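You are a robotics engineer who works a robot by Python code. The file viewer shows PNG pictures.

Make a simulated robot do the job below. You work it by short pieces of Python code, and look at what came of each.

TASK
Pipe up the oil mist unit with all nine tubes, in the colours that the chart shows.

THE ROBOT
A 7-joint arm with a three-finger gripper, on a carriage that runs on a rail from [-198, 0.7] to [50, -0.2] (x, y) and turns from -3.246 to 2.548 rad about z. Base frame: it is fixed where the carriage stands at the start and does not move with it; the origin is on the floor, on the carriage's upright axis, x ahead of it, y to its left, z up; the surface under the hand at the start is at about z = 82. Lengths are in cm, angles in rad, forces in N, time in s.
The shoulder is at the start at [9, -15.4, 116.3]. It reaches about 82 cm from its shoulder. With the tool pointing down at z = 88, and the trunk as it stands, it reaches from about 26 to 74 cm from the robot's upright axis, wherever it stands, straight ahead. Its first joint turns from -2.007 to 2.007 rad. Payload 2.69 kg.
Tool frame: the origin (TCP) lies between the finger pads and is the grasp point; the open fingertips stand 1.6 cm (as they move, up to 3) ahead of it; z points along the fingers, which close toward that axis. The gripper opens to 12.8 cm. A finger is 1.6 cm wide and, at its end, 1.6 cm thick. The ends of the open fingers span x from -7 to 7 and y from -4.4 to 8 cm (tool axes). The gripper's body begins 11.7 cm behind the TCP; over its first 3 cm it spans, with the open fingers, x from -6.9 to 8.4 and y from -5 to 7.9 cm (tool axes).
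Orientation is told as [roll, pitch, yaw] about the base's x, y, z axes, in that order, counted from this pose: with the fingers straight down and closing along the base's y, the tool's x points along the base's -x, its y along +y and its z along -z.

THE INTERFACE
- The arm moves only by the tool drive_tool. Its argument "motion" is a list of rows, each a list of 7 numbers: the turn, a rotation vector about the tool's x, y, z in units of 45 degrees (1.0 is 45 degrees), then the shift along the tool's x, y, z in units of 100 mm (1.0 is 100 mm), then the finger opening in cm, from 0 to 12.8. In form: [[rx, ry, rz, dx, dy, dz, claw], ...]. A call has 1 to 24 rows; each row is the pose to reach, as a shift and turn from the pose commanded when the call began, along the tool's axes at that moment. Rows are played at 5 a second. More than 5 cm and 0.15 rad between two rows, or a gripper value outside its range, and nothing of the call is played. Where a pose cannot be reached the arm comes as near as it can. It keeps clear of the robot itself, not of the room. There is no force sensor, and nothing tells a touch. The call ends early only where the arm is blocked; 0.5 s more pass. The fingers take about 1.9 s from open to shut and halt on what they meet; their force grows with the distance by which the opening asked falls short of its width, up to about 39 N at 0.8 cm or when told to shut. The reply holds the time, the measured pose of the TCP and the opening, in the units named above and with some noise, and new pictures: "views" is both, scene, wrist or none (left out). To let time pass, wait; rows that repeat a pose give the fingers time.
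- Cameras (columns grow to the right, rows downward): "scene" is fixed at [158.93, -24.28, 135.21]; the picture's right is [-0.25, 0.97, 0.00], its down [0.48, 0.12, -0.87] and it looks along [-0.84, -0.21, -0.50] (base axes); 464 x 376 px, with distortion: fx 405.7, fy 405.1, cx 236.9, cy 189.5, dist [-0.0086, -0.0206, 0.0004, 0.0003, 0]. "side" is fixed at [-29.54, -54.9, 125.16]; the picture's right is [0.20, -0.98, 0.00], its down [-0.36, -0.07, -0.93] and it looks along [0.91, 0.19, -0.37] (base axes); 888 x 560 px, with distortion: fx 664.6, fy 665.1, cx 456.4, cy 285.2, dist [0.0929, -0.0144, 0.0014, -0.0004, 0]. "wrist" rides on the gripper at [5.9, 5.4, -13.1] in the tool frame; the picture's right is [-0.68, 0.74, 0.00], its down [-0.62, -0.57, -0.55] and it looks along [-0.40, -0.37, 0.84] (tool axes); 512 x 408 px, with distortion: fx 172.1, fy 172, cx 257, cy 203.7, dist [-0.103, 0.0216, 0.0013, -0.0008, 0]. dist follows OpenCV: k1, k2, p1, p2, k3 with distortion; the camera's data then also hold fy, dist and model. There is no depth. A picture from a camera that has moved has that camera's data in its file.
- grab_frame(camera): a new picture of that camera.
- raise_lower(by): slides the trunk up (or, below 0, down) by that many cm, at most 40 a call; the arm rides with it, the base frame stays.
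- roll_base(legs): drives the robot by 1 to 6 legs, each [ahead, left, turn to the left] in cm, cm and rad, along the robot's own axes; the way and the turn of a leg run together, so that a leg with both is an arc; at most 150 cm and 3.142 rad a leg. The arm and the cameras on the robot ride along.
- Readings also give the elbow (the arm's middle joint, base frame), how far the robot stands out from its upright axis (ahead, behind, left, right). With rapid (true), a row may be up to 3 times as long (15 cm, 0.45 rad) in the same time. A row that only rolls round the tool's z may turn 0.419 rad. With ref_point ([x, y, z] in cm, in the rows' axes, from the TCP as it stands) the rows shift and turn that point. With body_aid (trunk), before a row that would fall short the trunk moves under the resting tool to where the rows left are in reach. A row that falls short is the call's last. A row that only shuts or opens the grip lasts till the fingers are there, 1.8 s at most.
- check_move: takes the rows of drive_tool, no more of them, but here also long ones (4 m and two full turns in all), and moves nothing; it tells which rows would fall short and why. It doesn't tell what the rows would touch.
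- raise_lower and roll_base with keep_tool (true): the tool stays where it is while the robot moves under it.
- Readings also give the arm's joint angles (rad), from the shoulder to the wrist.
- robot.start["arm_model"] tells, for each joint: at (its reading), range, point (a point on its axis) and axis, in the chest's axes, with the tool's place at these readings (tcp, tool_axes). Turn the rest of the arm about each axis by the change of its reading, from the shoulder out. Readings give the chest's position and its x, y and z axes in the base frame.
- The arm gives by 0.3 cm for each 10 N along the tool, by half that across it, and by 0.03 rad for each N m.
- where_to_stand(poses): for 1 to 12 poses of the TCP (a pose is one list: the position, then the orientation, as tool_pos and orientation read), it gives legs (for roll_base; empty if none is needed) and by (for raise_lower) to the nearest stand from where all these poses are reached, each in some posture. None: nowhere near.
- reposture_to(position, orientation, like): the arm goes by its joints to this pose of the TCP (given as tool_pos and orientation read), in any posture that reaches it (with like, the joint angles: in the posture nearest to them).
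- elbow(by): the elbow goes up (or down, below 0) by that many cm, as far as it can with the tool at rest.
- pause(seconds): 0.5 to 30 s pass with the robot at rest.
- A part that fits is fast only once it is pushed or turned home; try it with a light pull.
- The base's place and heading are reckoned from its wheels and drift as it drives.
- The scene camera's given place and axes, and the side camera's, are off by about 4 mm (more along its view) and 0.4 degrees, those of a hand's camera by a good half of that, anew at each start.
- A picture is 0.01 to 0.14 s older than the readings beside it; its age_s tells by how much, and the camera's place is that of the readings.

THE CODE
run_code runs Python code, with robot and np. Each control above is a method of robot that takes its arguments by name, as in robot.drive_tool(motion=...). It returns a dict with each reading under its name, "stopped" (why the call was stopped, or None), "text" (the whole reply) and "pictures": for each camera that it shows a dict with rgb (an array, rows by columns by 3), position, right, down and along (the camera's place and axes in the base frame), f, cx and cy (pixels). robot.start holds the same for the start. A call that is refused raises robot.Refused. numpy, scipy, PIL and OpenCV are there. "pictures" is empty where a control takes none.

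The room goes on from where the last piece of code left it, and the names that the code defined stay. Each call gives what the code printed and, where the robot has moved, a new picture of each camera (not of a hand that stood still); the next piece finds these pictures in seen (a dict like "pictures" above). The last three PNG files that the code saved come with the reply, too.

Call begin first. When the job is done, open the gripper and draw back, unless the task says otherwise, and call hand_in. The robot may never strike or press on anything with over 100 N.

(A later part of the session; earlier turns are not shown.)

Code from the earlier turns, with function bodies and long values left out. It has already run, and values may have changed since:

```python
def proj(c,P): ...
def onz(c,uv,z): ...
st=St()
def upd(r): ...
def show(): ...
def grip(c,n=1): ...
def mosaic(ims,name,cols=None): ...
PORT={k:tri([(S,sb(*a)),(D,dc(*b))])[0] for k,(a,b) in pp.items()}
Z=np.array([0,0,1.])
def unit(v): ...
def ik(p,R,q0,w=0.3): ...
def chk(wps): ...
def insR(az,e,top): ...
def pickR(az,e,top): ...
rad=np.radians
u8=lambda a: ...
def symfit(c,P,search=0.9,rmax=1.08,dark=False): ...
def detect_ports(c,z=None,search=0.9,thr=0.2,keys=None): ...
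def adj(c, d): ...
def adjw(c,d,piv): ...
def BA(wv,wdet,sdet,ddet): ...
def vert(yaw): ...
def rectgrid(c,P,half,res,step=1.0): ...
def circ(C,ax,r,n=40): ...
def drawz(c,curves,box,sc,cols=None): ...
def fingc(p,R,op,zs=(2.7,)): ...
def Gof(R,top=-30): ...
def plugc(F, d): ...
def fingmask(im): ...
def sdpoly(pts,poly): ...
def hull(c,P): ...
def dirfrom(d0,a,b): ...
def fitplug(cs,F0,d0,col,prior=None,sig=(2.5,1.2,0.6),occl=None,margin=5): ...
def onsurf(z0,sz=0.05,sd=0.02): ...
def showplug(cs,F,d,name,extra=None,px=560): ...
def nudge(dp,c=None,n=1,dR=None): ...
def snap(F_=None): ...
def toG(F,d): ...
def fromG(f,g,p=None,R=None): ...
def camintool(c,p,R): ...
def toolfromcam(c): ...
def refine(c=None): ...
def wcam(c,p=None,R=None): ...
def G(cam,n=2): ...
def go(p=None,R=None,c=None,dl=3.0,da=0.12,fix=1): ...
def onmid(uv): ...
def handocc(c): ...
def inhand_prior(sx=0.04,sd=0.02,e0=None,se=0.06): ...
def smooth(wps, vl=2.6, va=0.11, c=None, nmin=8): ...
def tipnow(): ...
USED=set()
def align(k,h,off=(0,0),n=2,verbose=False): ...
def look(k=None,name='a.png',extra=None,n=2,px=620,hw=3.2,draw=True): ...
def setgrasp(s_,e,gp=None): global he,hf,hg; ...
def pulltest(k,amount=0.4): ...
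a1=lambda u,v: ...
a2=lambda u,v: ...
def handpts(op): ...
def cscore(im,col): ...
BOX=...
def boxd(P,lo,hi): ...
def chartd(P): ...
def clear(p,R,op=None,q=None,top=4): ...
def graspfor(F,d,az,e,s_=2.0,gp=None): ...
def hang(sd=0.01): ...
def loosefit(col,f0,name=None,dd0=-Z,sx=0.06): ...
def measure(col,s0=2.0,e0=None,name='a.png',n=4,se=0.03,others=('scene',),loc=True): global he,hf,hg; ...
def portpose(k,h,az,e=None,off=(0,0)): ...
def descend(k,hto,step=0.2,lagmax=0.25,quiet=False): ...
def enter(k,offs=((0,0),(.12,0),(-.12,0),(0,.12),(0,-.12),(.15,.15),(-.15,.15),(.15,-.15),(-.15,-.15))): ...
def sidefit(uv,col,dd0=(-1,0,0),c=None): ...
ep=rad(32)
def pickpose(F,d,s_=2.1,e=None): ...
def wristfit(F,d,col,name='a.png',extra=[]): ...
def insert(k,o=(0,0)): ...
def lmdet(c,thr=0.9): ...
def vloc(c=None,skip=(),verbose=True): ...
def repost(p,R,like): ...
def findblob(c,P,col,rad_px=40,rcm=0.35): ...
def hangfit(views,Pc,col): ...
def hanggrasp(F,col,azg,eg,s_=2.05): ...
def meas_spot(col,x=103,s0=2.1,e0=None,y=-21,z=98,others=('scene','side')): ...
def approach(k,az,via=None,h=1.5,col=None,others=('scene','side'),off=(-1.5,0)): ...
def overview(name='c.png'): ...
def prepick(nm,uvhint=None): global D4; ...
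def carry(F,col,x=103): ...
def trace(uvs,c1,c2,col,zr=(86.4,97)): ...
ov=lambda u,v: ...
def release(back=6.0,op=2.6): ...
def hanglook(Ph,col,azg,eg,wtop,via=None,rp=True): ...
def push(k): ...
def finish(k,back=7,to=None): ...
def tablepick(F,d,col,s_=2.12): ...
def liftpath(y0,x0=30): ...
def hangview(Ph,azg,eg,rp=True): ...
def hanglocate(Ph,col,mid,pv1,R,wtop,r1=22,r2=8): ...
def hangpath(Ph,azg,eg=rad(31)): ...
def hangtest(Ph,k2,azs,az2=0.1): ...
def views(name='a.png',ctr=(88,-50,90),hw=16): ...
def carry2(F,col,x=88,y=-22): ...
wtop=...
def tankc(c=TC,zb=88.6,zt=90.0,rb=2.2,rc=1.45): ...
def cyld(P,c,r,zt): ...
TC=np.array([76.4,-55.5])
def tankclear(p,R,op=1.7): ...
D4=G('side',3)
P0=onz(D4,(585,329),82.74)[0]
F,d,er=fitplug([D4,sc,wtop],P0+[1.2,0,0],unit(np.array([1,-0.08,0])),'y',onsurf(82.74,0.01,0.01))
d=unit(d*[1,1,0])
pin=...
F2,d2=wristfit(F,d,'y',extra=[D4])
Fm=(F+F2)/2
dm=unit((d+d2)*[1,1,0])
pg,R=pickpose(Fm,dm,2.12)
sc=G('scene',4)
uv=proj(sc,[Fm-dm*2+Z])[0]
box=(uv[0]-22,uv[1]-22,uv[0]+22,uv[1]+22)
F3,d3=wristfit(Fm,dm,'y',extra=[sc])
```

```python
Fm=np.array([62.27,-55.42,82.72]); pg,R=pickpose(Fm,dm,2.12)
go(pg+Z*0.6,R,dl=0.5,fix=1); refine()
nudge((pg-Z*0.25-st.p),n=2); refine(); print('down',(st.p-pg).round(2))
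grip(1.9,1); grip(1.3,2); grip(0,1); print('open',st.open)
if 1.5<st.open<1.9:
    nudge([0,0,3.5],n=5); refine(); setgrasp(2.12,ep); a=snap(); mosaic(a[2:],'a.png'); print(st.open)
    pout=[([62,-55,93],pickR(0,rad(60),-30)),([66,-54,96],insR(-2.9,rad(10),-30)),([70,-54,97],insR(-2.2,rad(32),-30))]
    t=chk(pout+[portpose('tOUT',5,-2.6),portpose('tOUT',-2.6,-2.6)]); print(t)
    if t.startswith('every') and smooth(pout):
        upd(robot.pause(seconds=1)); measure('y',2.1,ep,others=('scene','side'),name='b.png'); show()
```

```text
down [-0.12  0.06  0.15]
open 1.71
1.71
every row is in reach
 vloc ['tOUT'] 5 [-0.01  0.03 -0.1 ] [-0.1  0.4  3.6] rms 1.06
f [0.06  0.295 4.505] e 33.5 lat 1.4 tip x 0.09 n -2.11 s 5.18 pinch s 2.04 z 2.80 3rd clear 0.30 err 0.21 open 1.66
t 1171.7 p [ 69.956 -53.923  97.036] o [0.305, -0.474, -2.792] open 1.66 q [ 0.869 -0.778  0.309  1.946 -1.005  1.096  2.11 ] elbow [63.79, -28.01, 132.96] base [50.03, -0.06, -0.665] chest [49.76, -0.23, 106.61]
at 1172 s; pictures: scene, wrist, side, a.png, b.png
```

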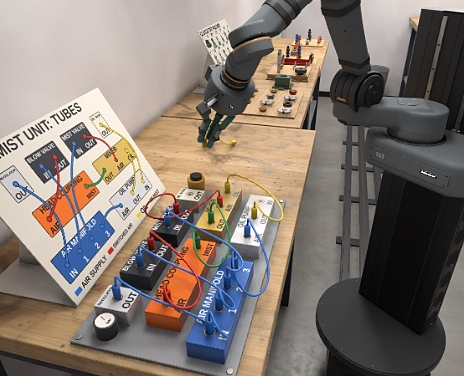

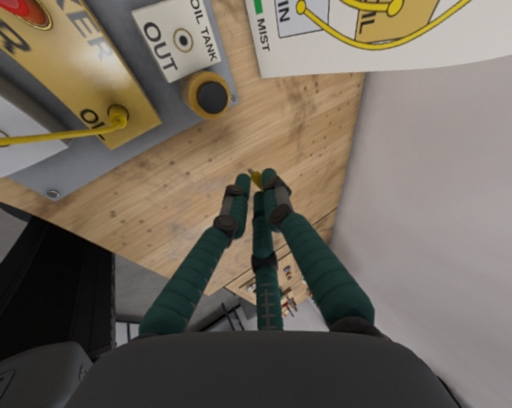

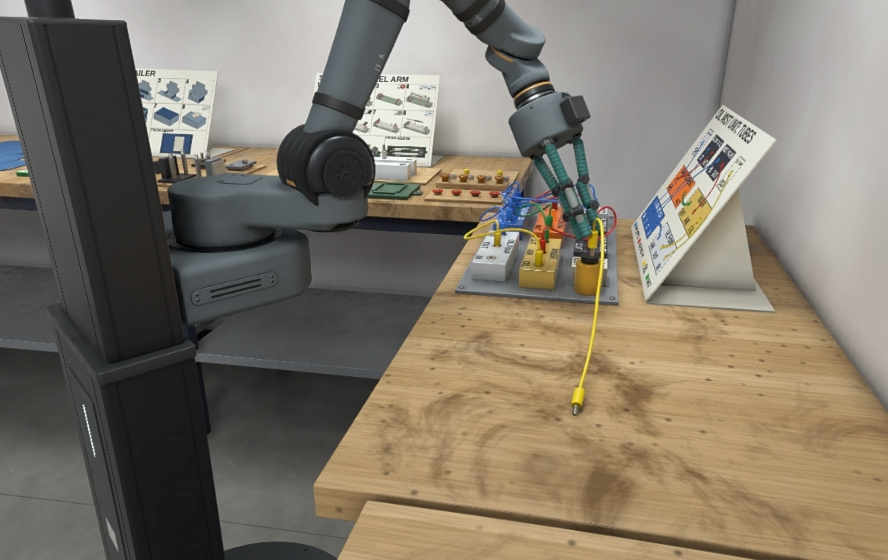

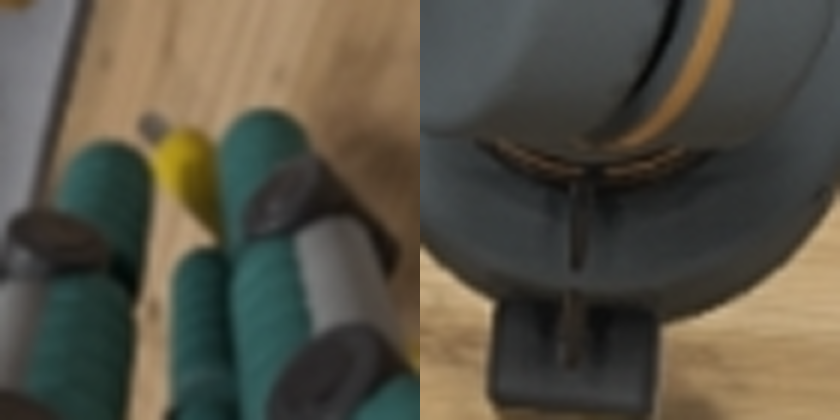

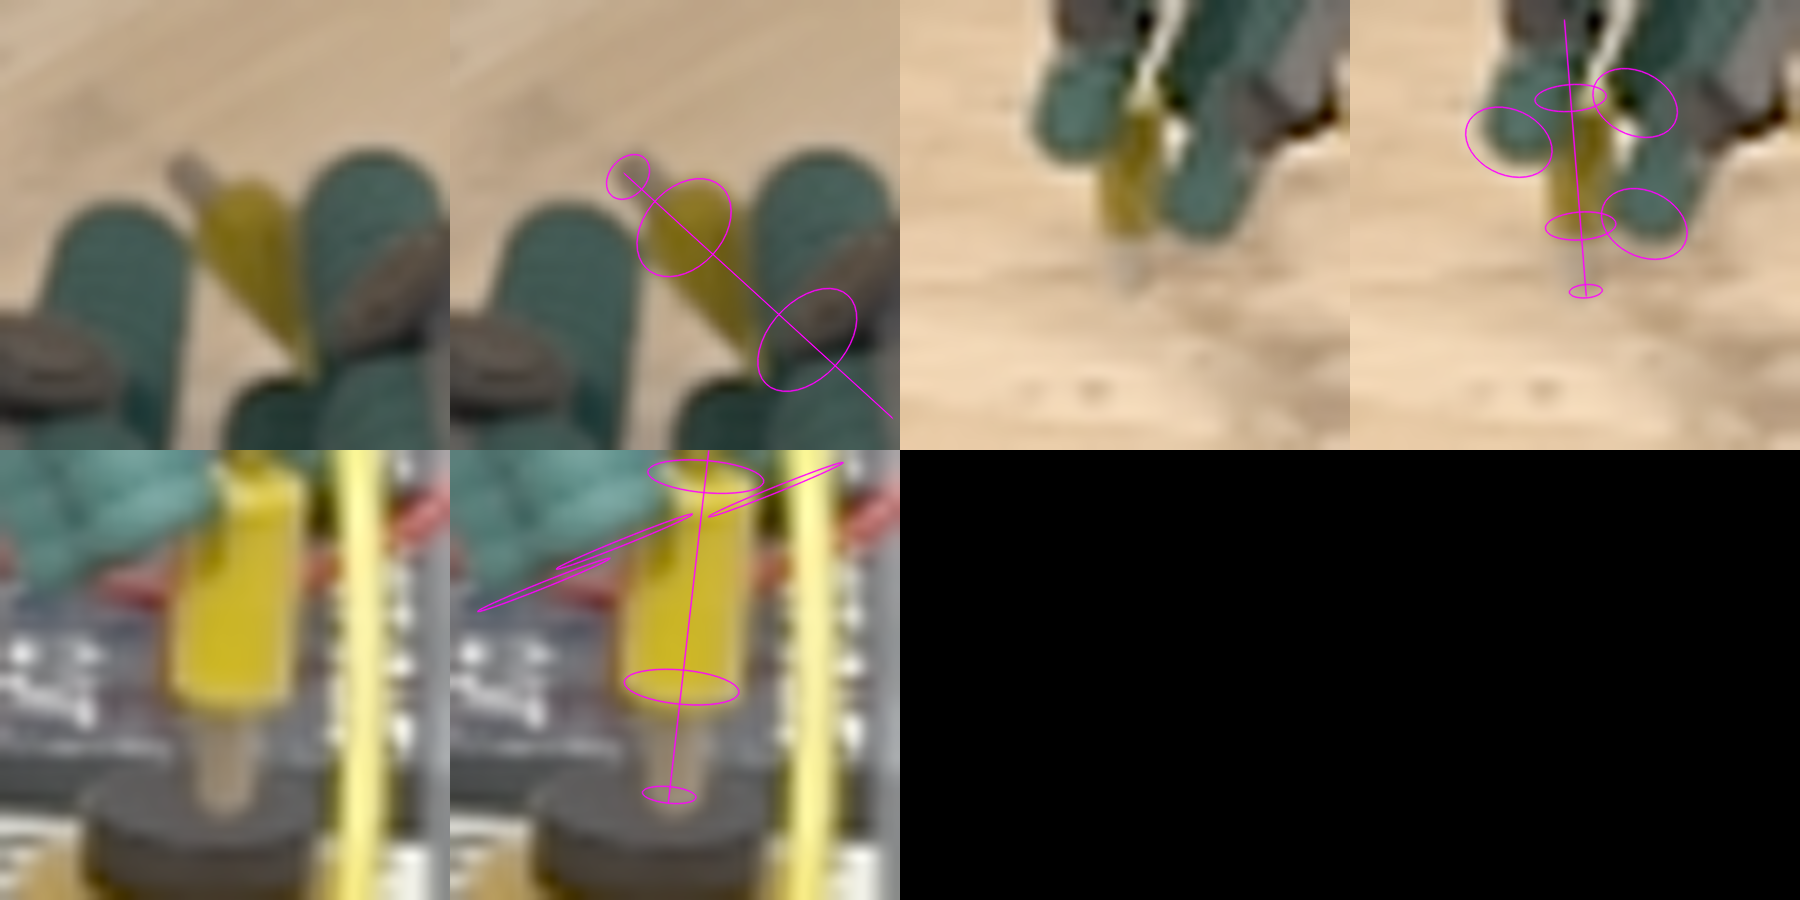

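```python
k='tOUT'; he=rad(33.3); hg=unit(np.array([0.014,np.sin(he),np.cos(he)])); hf=np.array([0.04,0.24,4.5])
az=-2.6; path=[([76,-54,98.5],insR(-2.4,he,-30)),portpose(k,6,az),portpose(k,1.5,az)]
t=chk(path+[portpose(k,-2.6,az)]); print(t,[tankclear(*w_) for w_ in path],clear(*portpose(k,-1.45,az),top=8))
if t.startswith('every') and smooth(path,vl=2):
    show(); vloc(); align(k,1.2,verbose=True); look(k,n=3); views('b.png',ctr=(80,-53,89),hw=12)
```

```text
every row is in reach [5.96, 7.05, 3.38] [(0.8, 'blocks', 'fing'), (2.1, 'tank', 'fing'), (4.0, 'vOUT', 'fing'), (4.9, 'bench', 'fing'), (4.9, 'xAIR', 'fing'), (6.2, 'xOIL', 'fing'), (6.5, 'xOUT', 'fing'), (8.3, 'vIN', 'fing')]
t 1175.1 p [ 83.235 -54.258  92.908] o [0.335, -0.491, 3.071] open 1.66 q [ 0.489 -0.496  0.789  1.279 -1.038  1.593  2.204] elbow [78.73, -32.5, 124.42] base [50.03, -0.06, -0.665] chest [49.76, -0.24, 106.61]
 vloc ['pIN', 'tOUT'] 5 [0.01 0.04 0.07] [-0.3 -0.1  1.4] rms 0.99
 vloc ['pIN', 'tOUT'] 5 [0.01 0.04 0.08] [-0.3 -0.1  1.3] rms 0.99
 vloc ['pIN'] 5 [ 0.02 -0.07  0.03] [-0.2 -0.3  2.1] rms 1.24
 vloc ['pIN'] 4 [0.03 0.06 0.08] [ 0.2 -0.4  2.1] rms 0.56
aligned [-0.01  0.02  1.16]
at 1177 s; pictures: scene, wrist, side, a.png, b.png
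```

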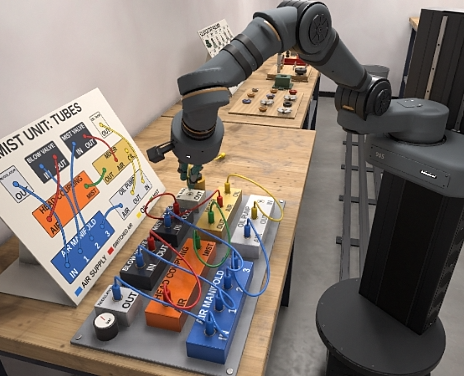

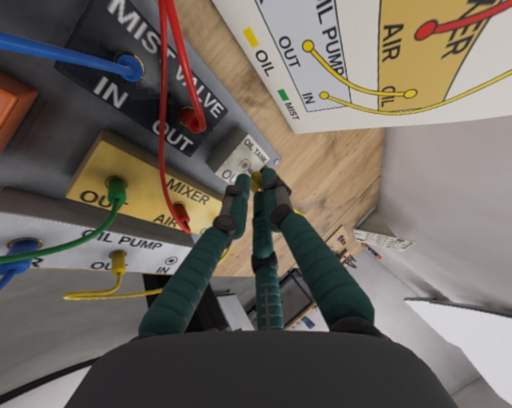

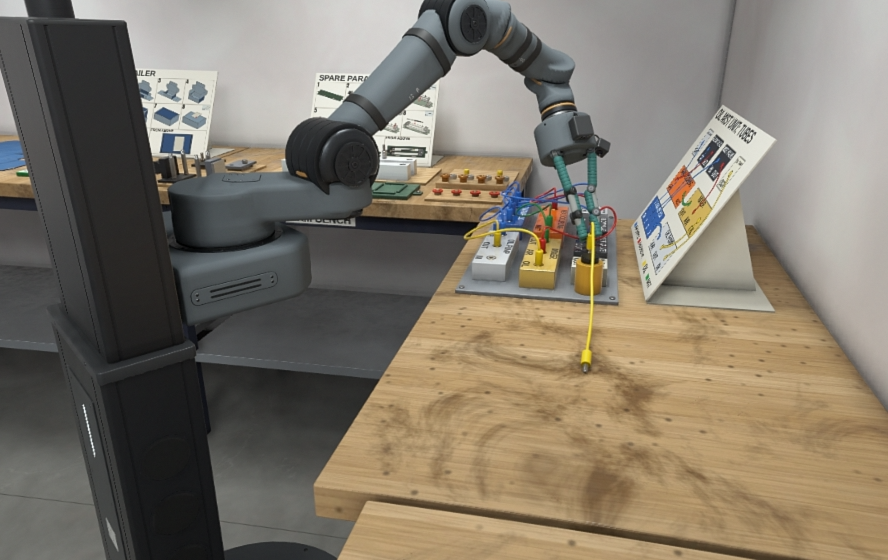

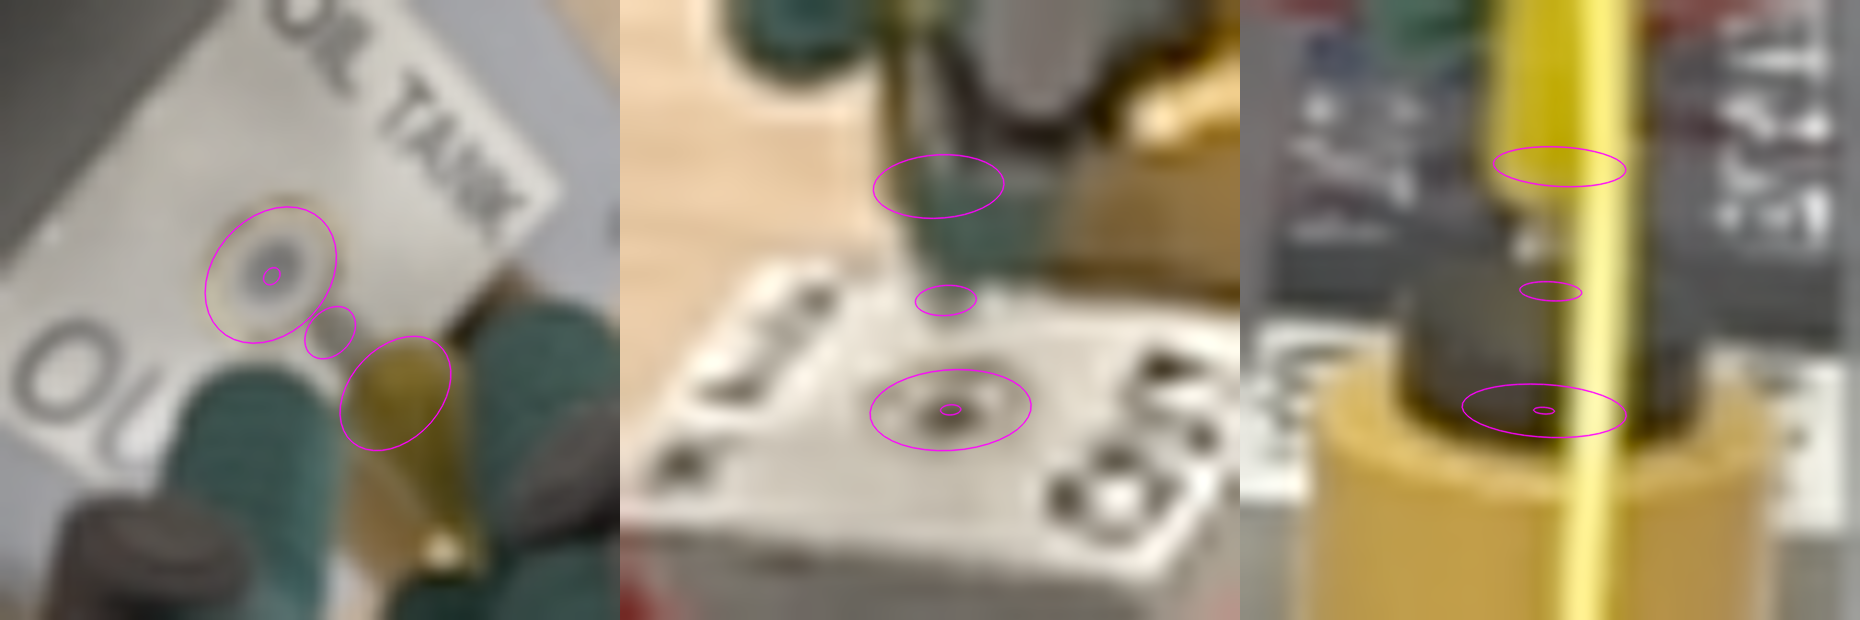

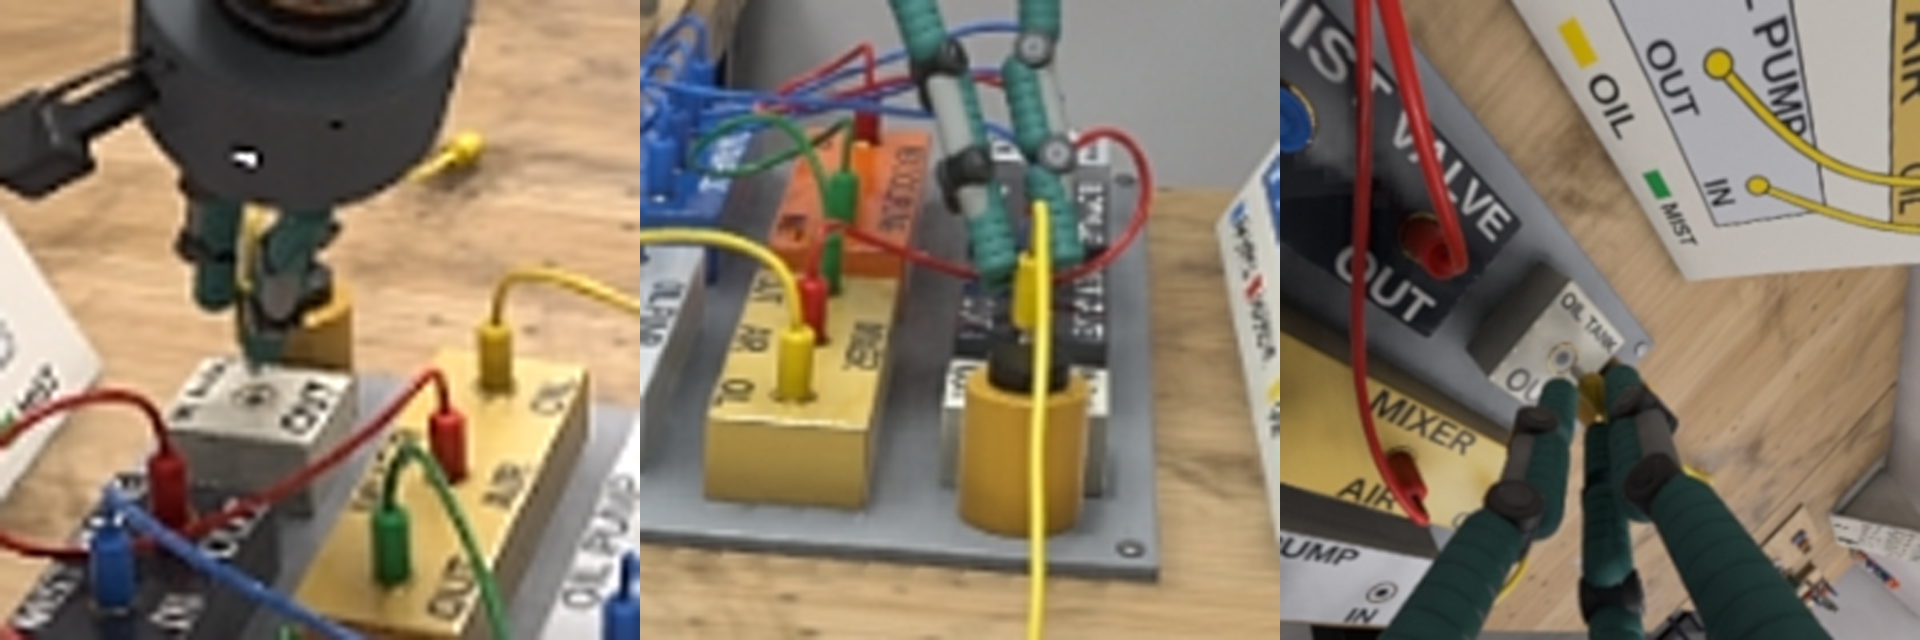

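```python
ok=insert(k,(0.07,-0.02)); print(ok,st.depth,st.lag)
```

```text
aligned [ 0.04 -0.07  0.3 ]
tip/lag 0.18/0.05 -0.03/0.02 -0.12/0.10 -0.28/0.12 -0.50/0.07 -0.62/0.13 -0.64/0.11 xy [ 0.04 -0.03] open 1.72
tip/lag -0.70/0.25 -0.82/0.33 -0.92/0.43 -1.20/0.35 -1.30/0.45 -1.30/0.65 -1.35/0.80 -1.36/0.99 xy [-0.02 -0.05] open 1.68
True -1.3629271126027334 0.9870728873972667
at 1186 s; pictures: scene, wrist, side, a.png
```

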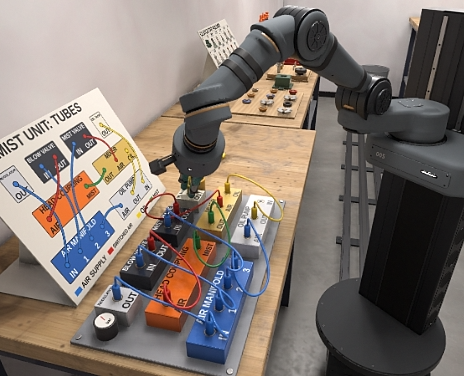

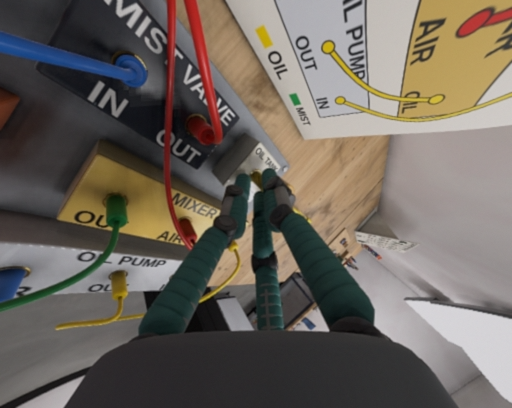

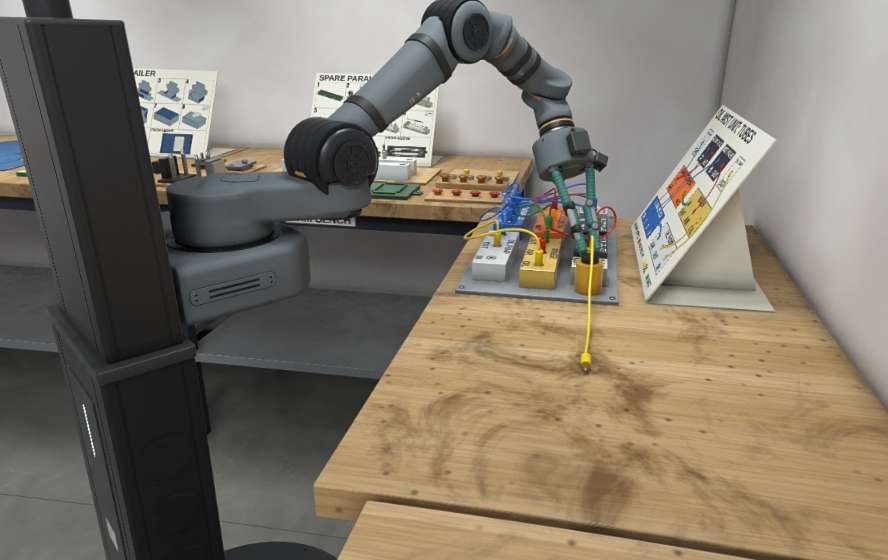

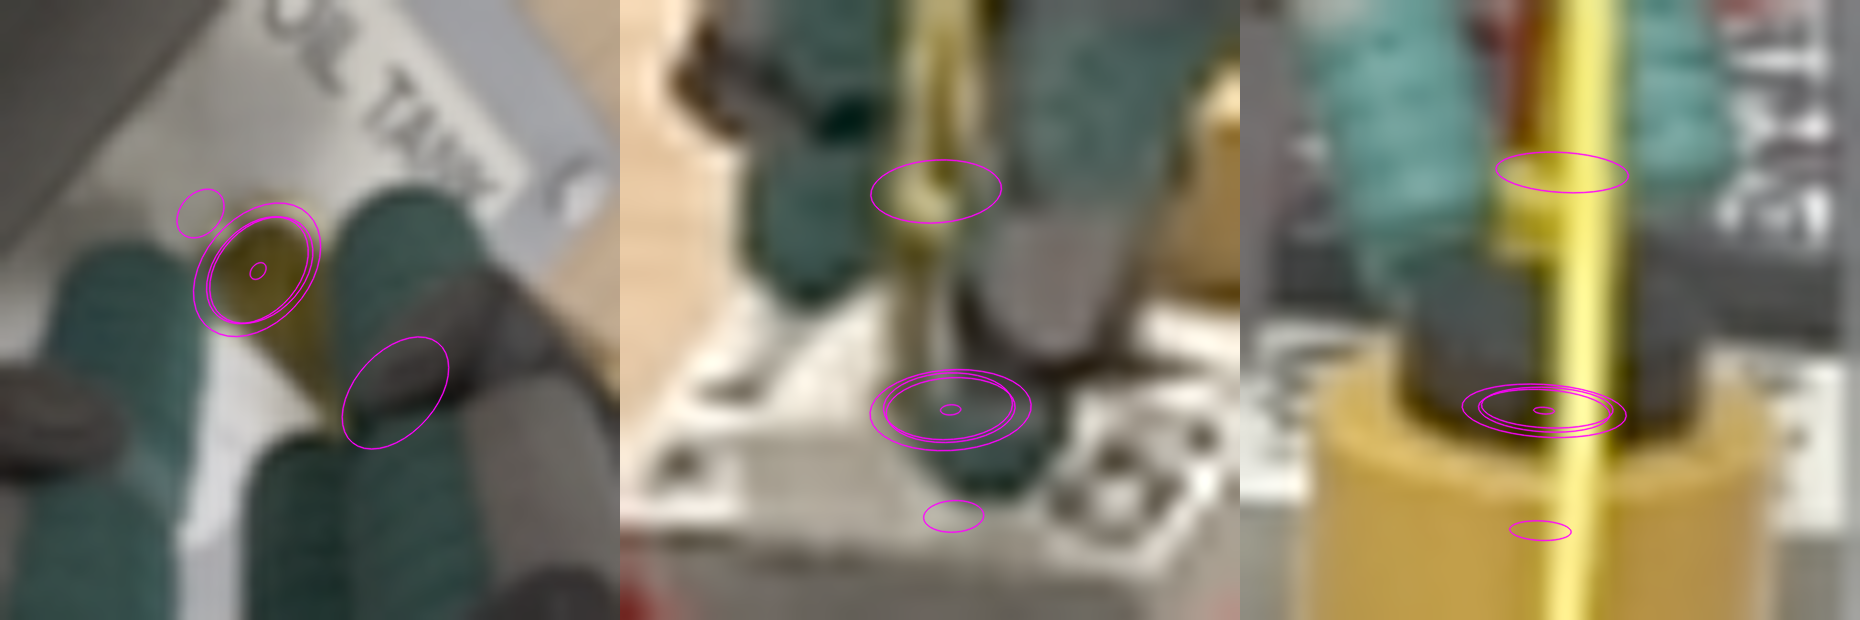

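```python
pulltest(k); release(6); USED.add(k); print(st.r['stopped'],clear(st.p,st.R,q=st.q))
look(k,n=3,extra=plugc(PORT[k],-Z)[:2],name='b.png',px=480)
smooth([([84,-50,102],insR(-2.2,rad(24),-30)),([72,-47,106],insR(-1.2,rad(16),-30)),([66,-46,106],insR(-0.4,rad(16),-30))]); sc,wtop=overview(); show()
look(k,n=3,extra=plugc(PORT[k],-Z)[:2],name='a.png',px=480)
```

```text
pull: pushed -1.36 eased -1.34 pulled -1.31 (cmd -0.96)
None [(4.8, 'vOUT', 'fing'), (5.6, 'xAIR', 'fing'), (5.8, 'blocks', 'fing'), (6.1, 'tOUT', 'fing')]
t 1198.9 p [ 66.166 -45.873 105.963] o [0.141, -0.24, -0.945] open 2.66 q [ 1.391 -0.93   0.03   1.794 -0.166  1.318 -0.639] elbow [48.79, -21.94, 135.28] base [50.03, -0.06, -0.665] chest [49.75, -0.2, 106.72]
at 1199 s; pictures: scene, wrist, side, b.png, c.png, a.png
```

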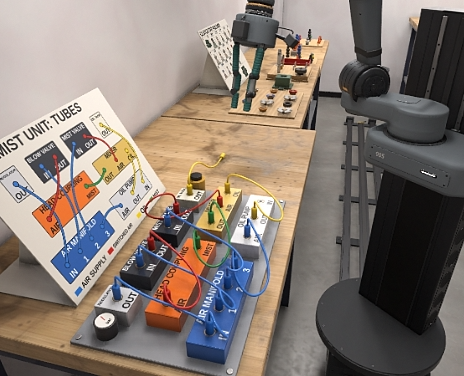

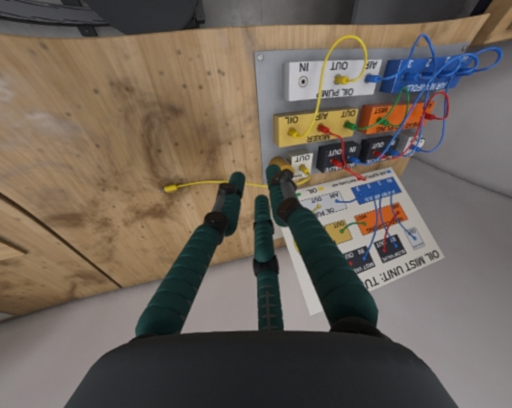

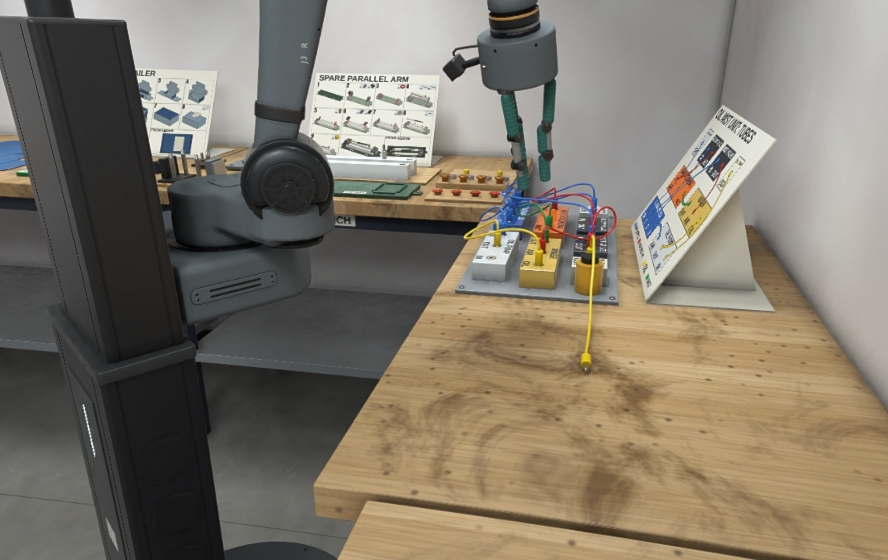

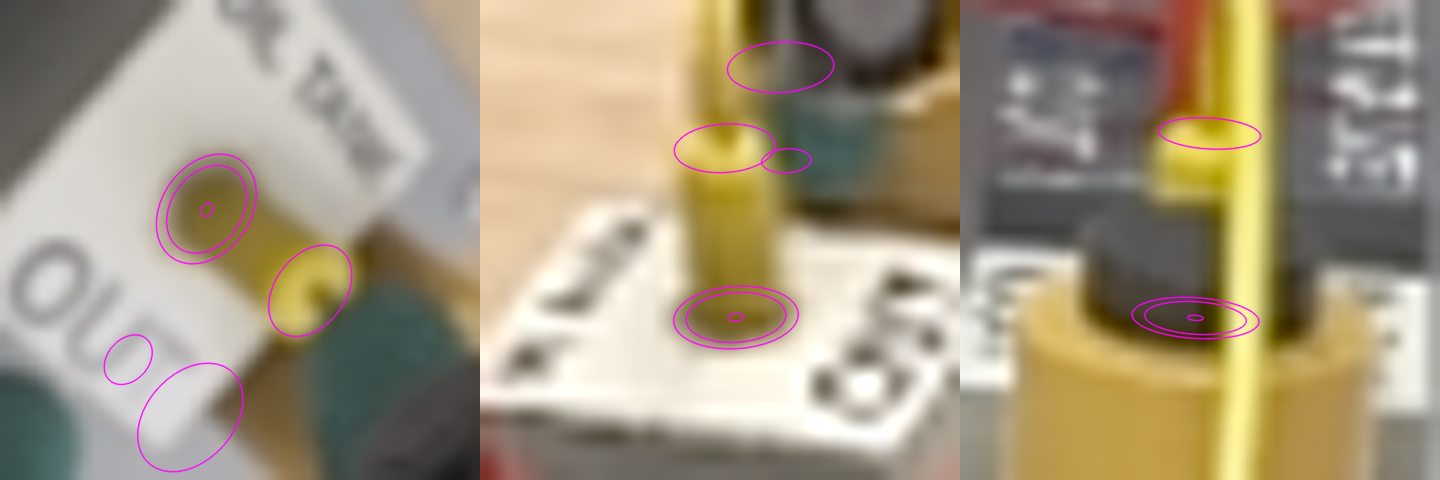

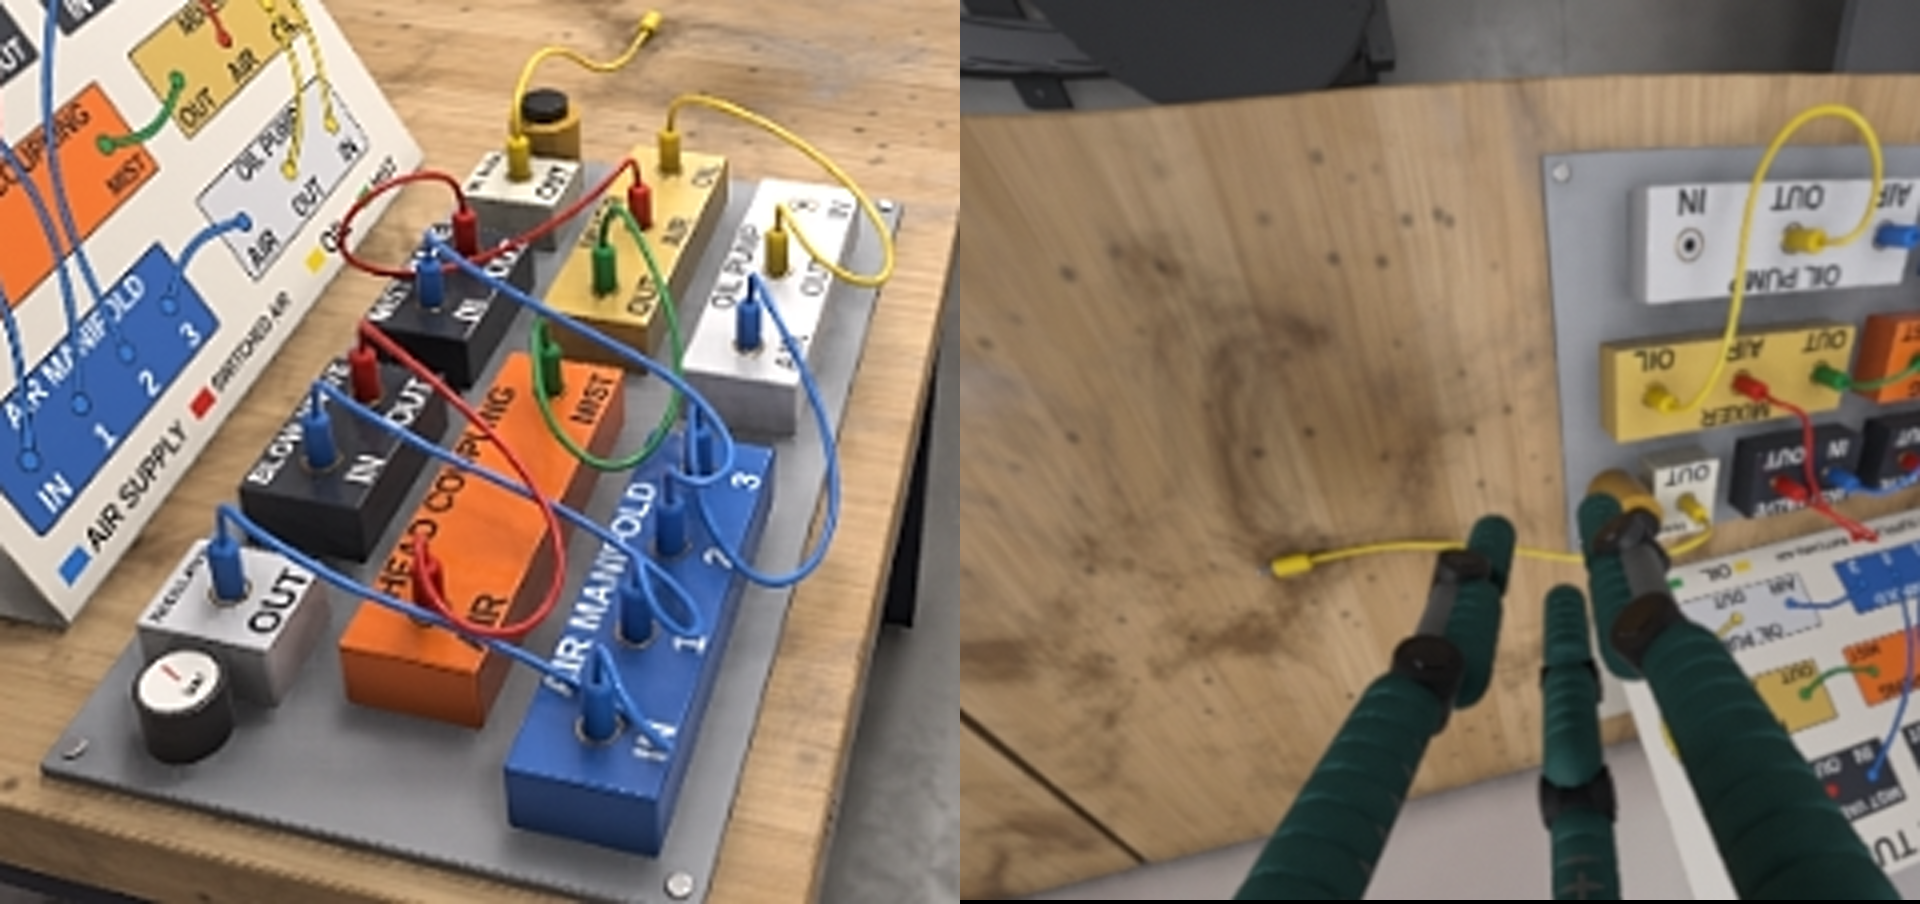

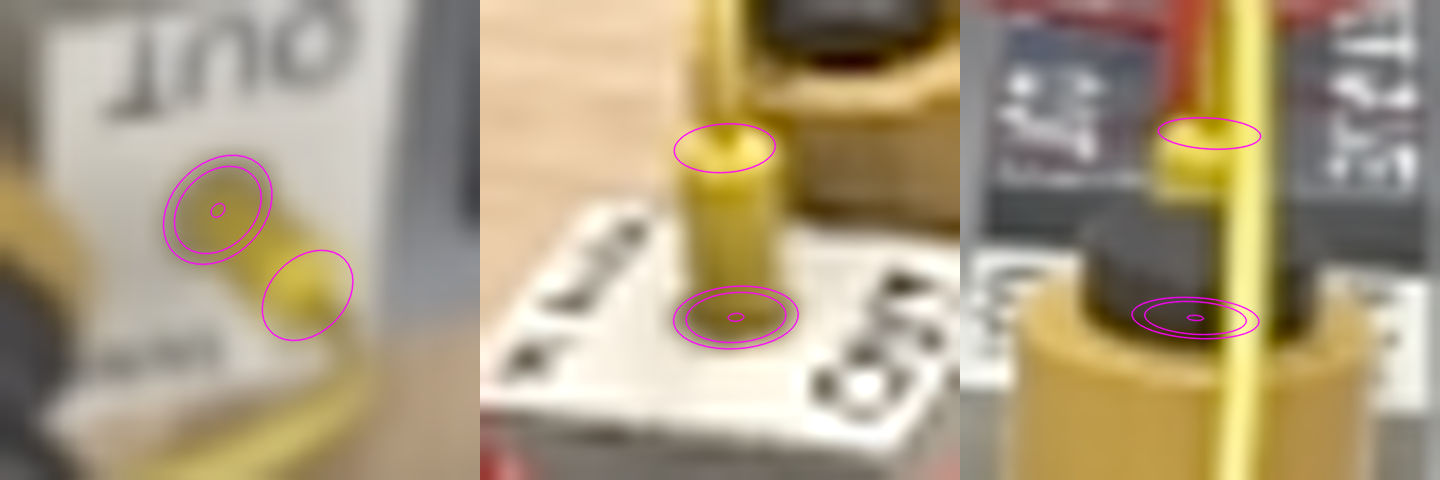

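```python
D4=G('side',3); sc=G('scene',3)
P0=onz(D4,(586,358),82.8)[0]; print(P0)
F,d,er=fitplug([D4,sc,wtop],P0+[-1.2,0,0],unit(np.array([-1,-0.03,0])),'y',onsurf(82.74,0.05,0.1)); print(F,d,er); showplug([D4,sc,wtop],F,d,'a.png',px=480)
dm=unit(d*[1,1,0])
for e_ in (32,35,38):
    pg,R=pickpose(F,dm,2.2,e=rad(e_)); q,_=ik(pg,R,np.array([1.0,-0.7,0.9,1.8,-1.3,1.5,-0.4])); print(e_,pg,tankclear(pg,R),tankclear(pg-dm*3+Z*2.5,R),clear(pg,R,q=q,top=6),q.round(2))
H=handpts(2.4); pg,R=pickpose(F,dm,2.2); P=pg+H[:,:3]@R.T; print(P[-9:].round(1))
```

```text
[ 51.99  -55.796  82.8  ]
[ 50.563 -55.783  82.613] [-0.999 -0.01  -0.044] 0.1140688855704498
32 [ 54.443 -55.744  84.869] 1.46 0.81 [(-0.1, 'bench', 'fing'), (1.3, 'tank', 'body'), (2.8, 'blocks', 'body'), (4.0, 'frame', 'fing'), (5.0, 'tOUT', 'arm'), (7.5, 'chart', 'body')] [ 0.88 -0.55  1.08  1.47 -1.31  1.65 -0.47]
35 [ 54.335 -55.745  84.954] 2.04 1.83 [(-0.1, 'bench', 'fing'), (1.6, 'tank', 'body'), (3.6, 'blocks', 'body'), (4.0, 'frame', 'fing'), (6.5, 'tOUT', 'arm'), (7.8, 'chart', 'body')] [ 0.9  -0.56  1.04  1.51 -1.27  1.6  -0.46]
38 [ 54.222 -55.746  85.033] 2.84 2.85 [(-0.0, 'bench', 'fing'), (2.3, 'tank', 'body'), (4.1, 'frame', 'fing'), (4.6, 'blocks', 'body'), (8.0, 'tOUT', 'arm'), (8.2, 'chart', 'body')] [ 0.93 -0.58  1.    1.53 -1.23  1.54 -0.46]
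[[ 68.7 -54.6  86.5]
 [ 68.8 -56.6  86.5]
 [ 71.7 -54.6  88.4]
 [ 71.7 -56.6  88.4]
 [ 65.  -47.3  94.6]
 [ 67.3 -48.9  95.4]
 [ 71.4 -55.6  95.5]
 [ 74.8 -55.5  97.6]
 [ 78.2 -55.5  99.7]]
at 1199 s; pictures: a.png
```

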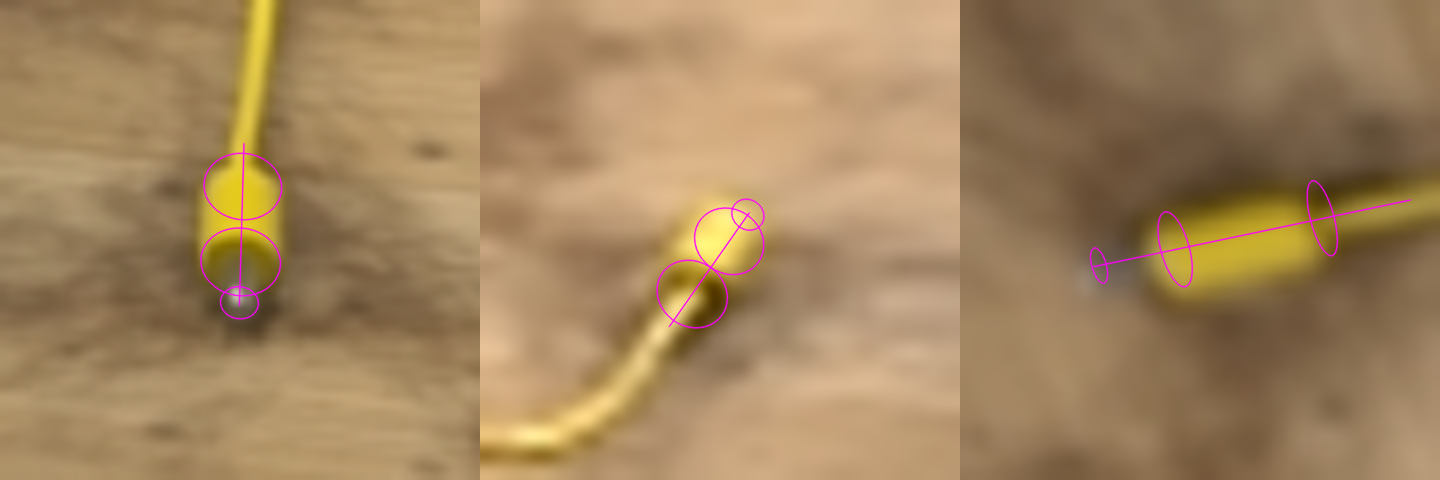

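```python
e36=rad(36); pg,R=pickpose(F,dm,2.2,e=e36)
path=[([58,-52,102],pickR(np.pi,rad(75),-30)),([54,-55,94],pickR(np.pi,rad(50),-30)),(pg+Z*6-dm*0.5,R)]
t=chk(path+[(pg,R)]); print(t,[tankclear(np.array(p_,float),R_) for p_,R_ in path])
grip(2.4,1); smooth(path); show()
def handview(name='b.png',hw=17):
    H=handpts(st.claw); P=st.p+H[:,:3]@st.R.T; ims=[]; ctr=st.p-st.R[:,2]*13
    for c in (G('scene',3),G('side',3)):
        uv=proj(c,[ctr])[0]; h=int(hw*c['f']/((ctr-c['position'])@c['along']))
        cur=[circ(p_,unit(p_-c['position']),r_) for p_,r_ in zip(P[-9:],H[-9:,3])]+[circ(st.p+st.R[:,2]*zz,st.R[:,2],5.25) for zz in (-11.7,-18.5)]
        ims.append(drawz(c,cur,(uv[0]-h,uv[1]-h,uv[0]+h,uv[1]+h),450/h))
    mosaic(ims,name)
handview(); F2,d2=wristfit(F,dm,'y',extra=[G('side',2)])
```

```text
every row is in reach [19.03, 12.37, 6.3]
t 1204.0 p [ 54.855 -55.806  91.038] o [-0.609, 0.773, -0.767] open 2.4 q [ 1.04  -0.749  0.918  1.436 -1.293  1.782 -0.656] elbow [66.53, -39.91, 121.43] base [50.03, -0.06, -0.665] chest [49.83, -0.15, 106.82]
wrist [ 50.605 -55.73   82.719] [-0.999  0.048 -0.001] 0.19
at 1204 s; pictures: scene, wrist, side, b.png, a.png
```

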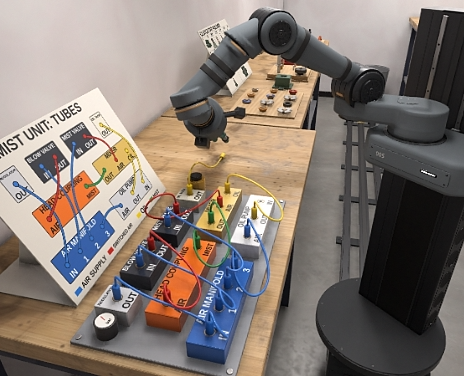

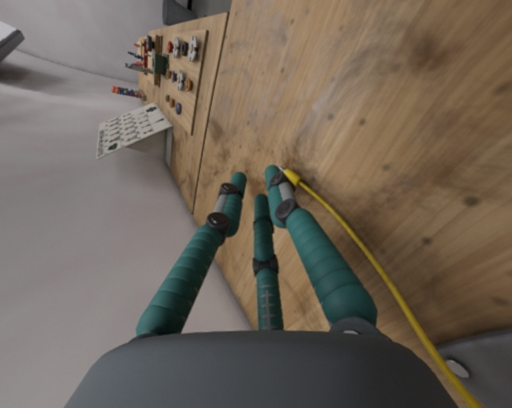

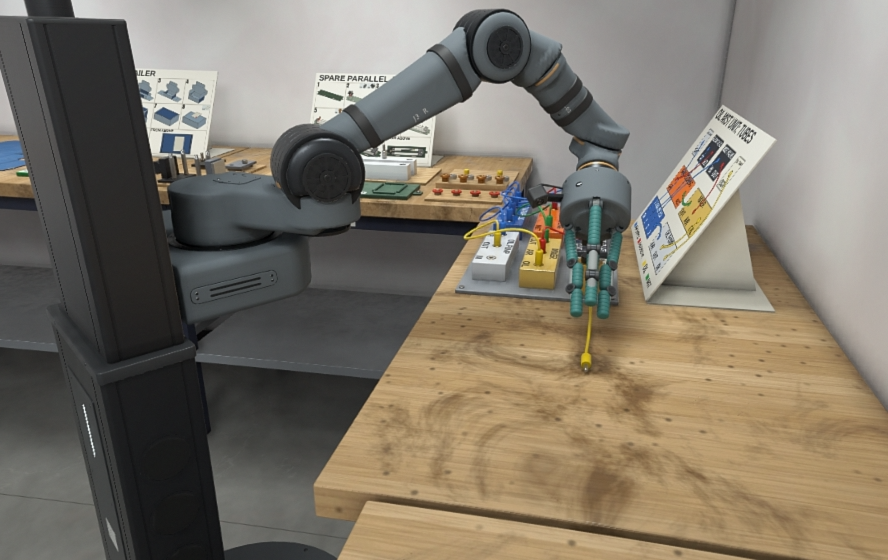

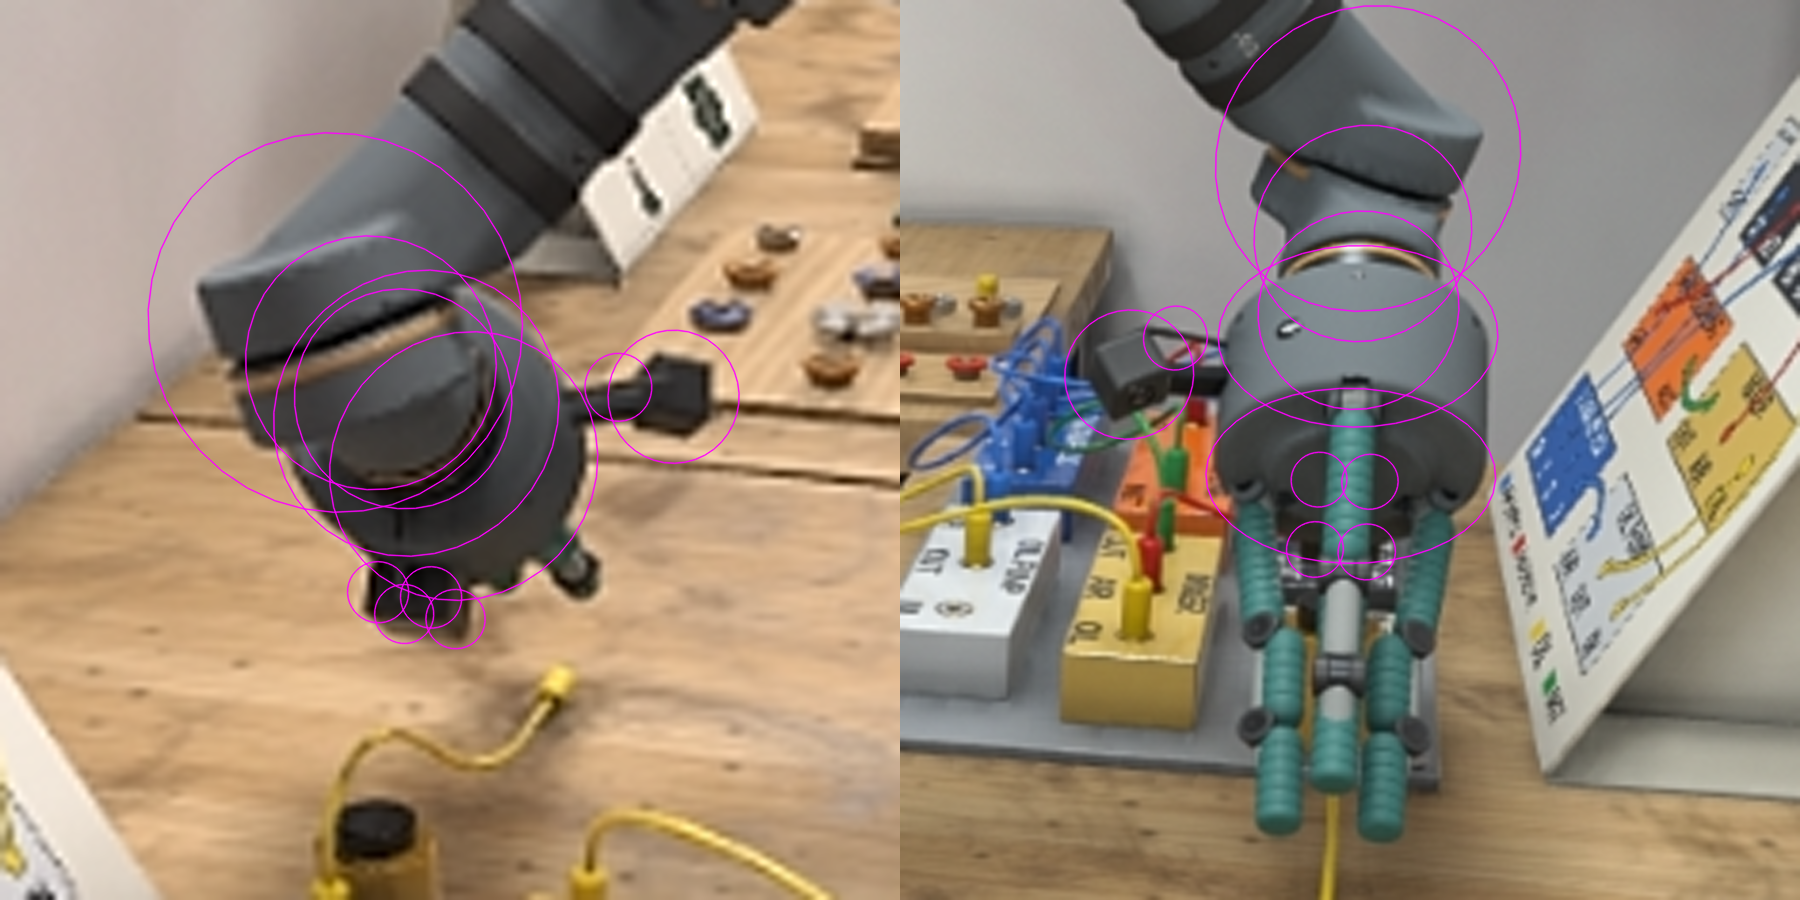

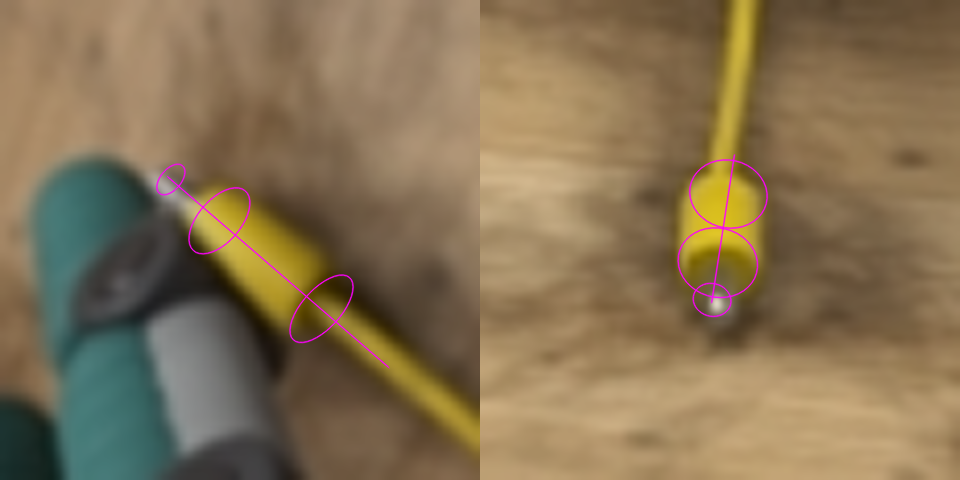

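```python
smooth([(pg+Z*2.5-dm*1.0,R)],vl=1.0); F2,d2=wristfit(F,dm,'y',name='c.png',extra=[G('side',2)])
smooth([(pg+Z*0.8-dm*0.6,R)],vl=0.8); print(tankclear(st.p,st.R)); handview()
sd=G('side',3); F4,d4,er=fitplug([sd],F,dm,'y',onsurf(82.74,0.01,0.01)); print('side',F4,d4,er)
F3,d3=wristfit(F2,dm,'y',extra=[sd])
```

```text
wrist [ 50.815 -55.921  82.72 ] [-1.    -0.001 -0.   ] 0.08
2.39
side [ 50.358 -55.777  82.746] [-1.    -0.011  0.005] 0.08378506619372332
wrist [ 50.515 -55.856  82.72 ] [-0.999 -0.046  0.   ] 0.23
at 1208 s; pictures: scene, wrist, side, c.png, b.png, a.png
```

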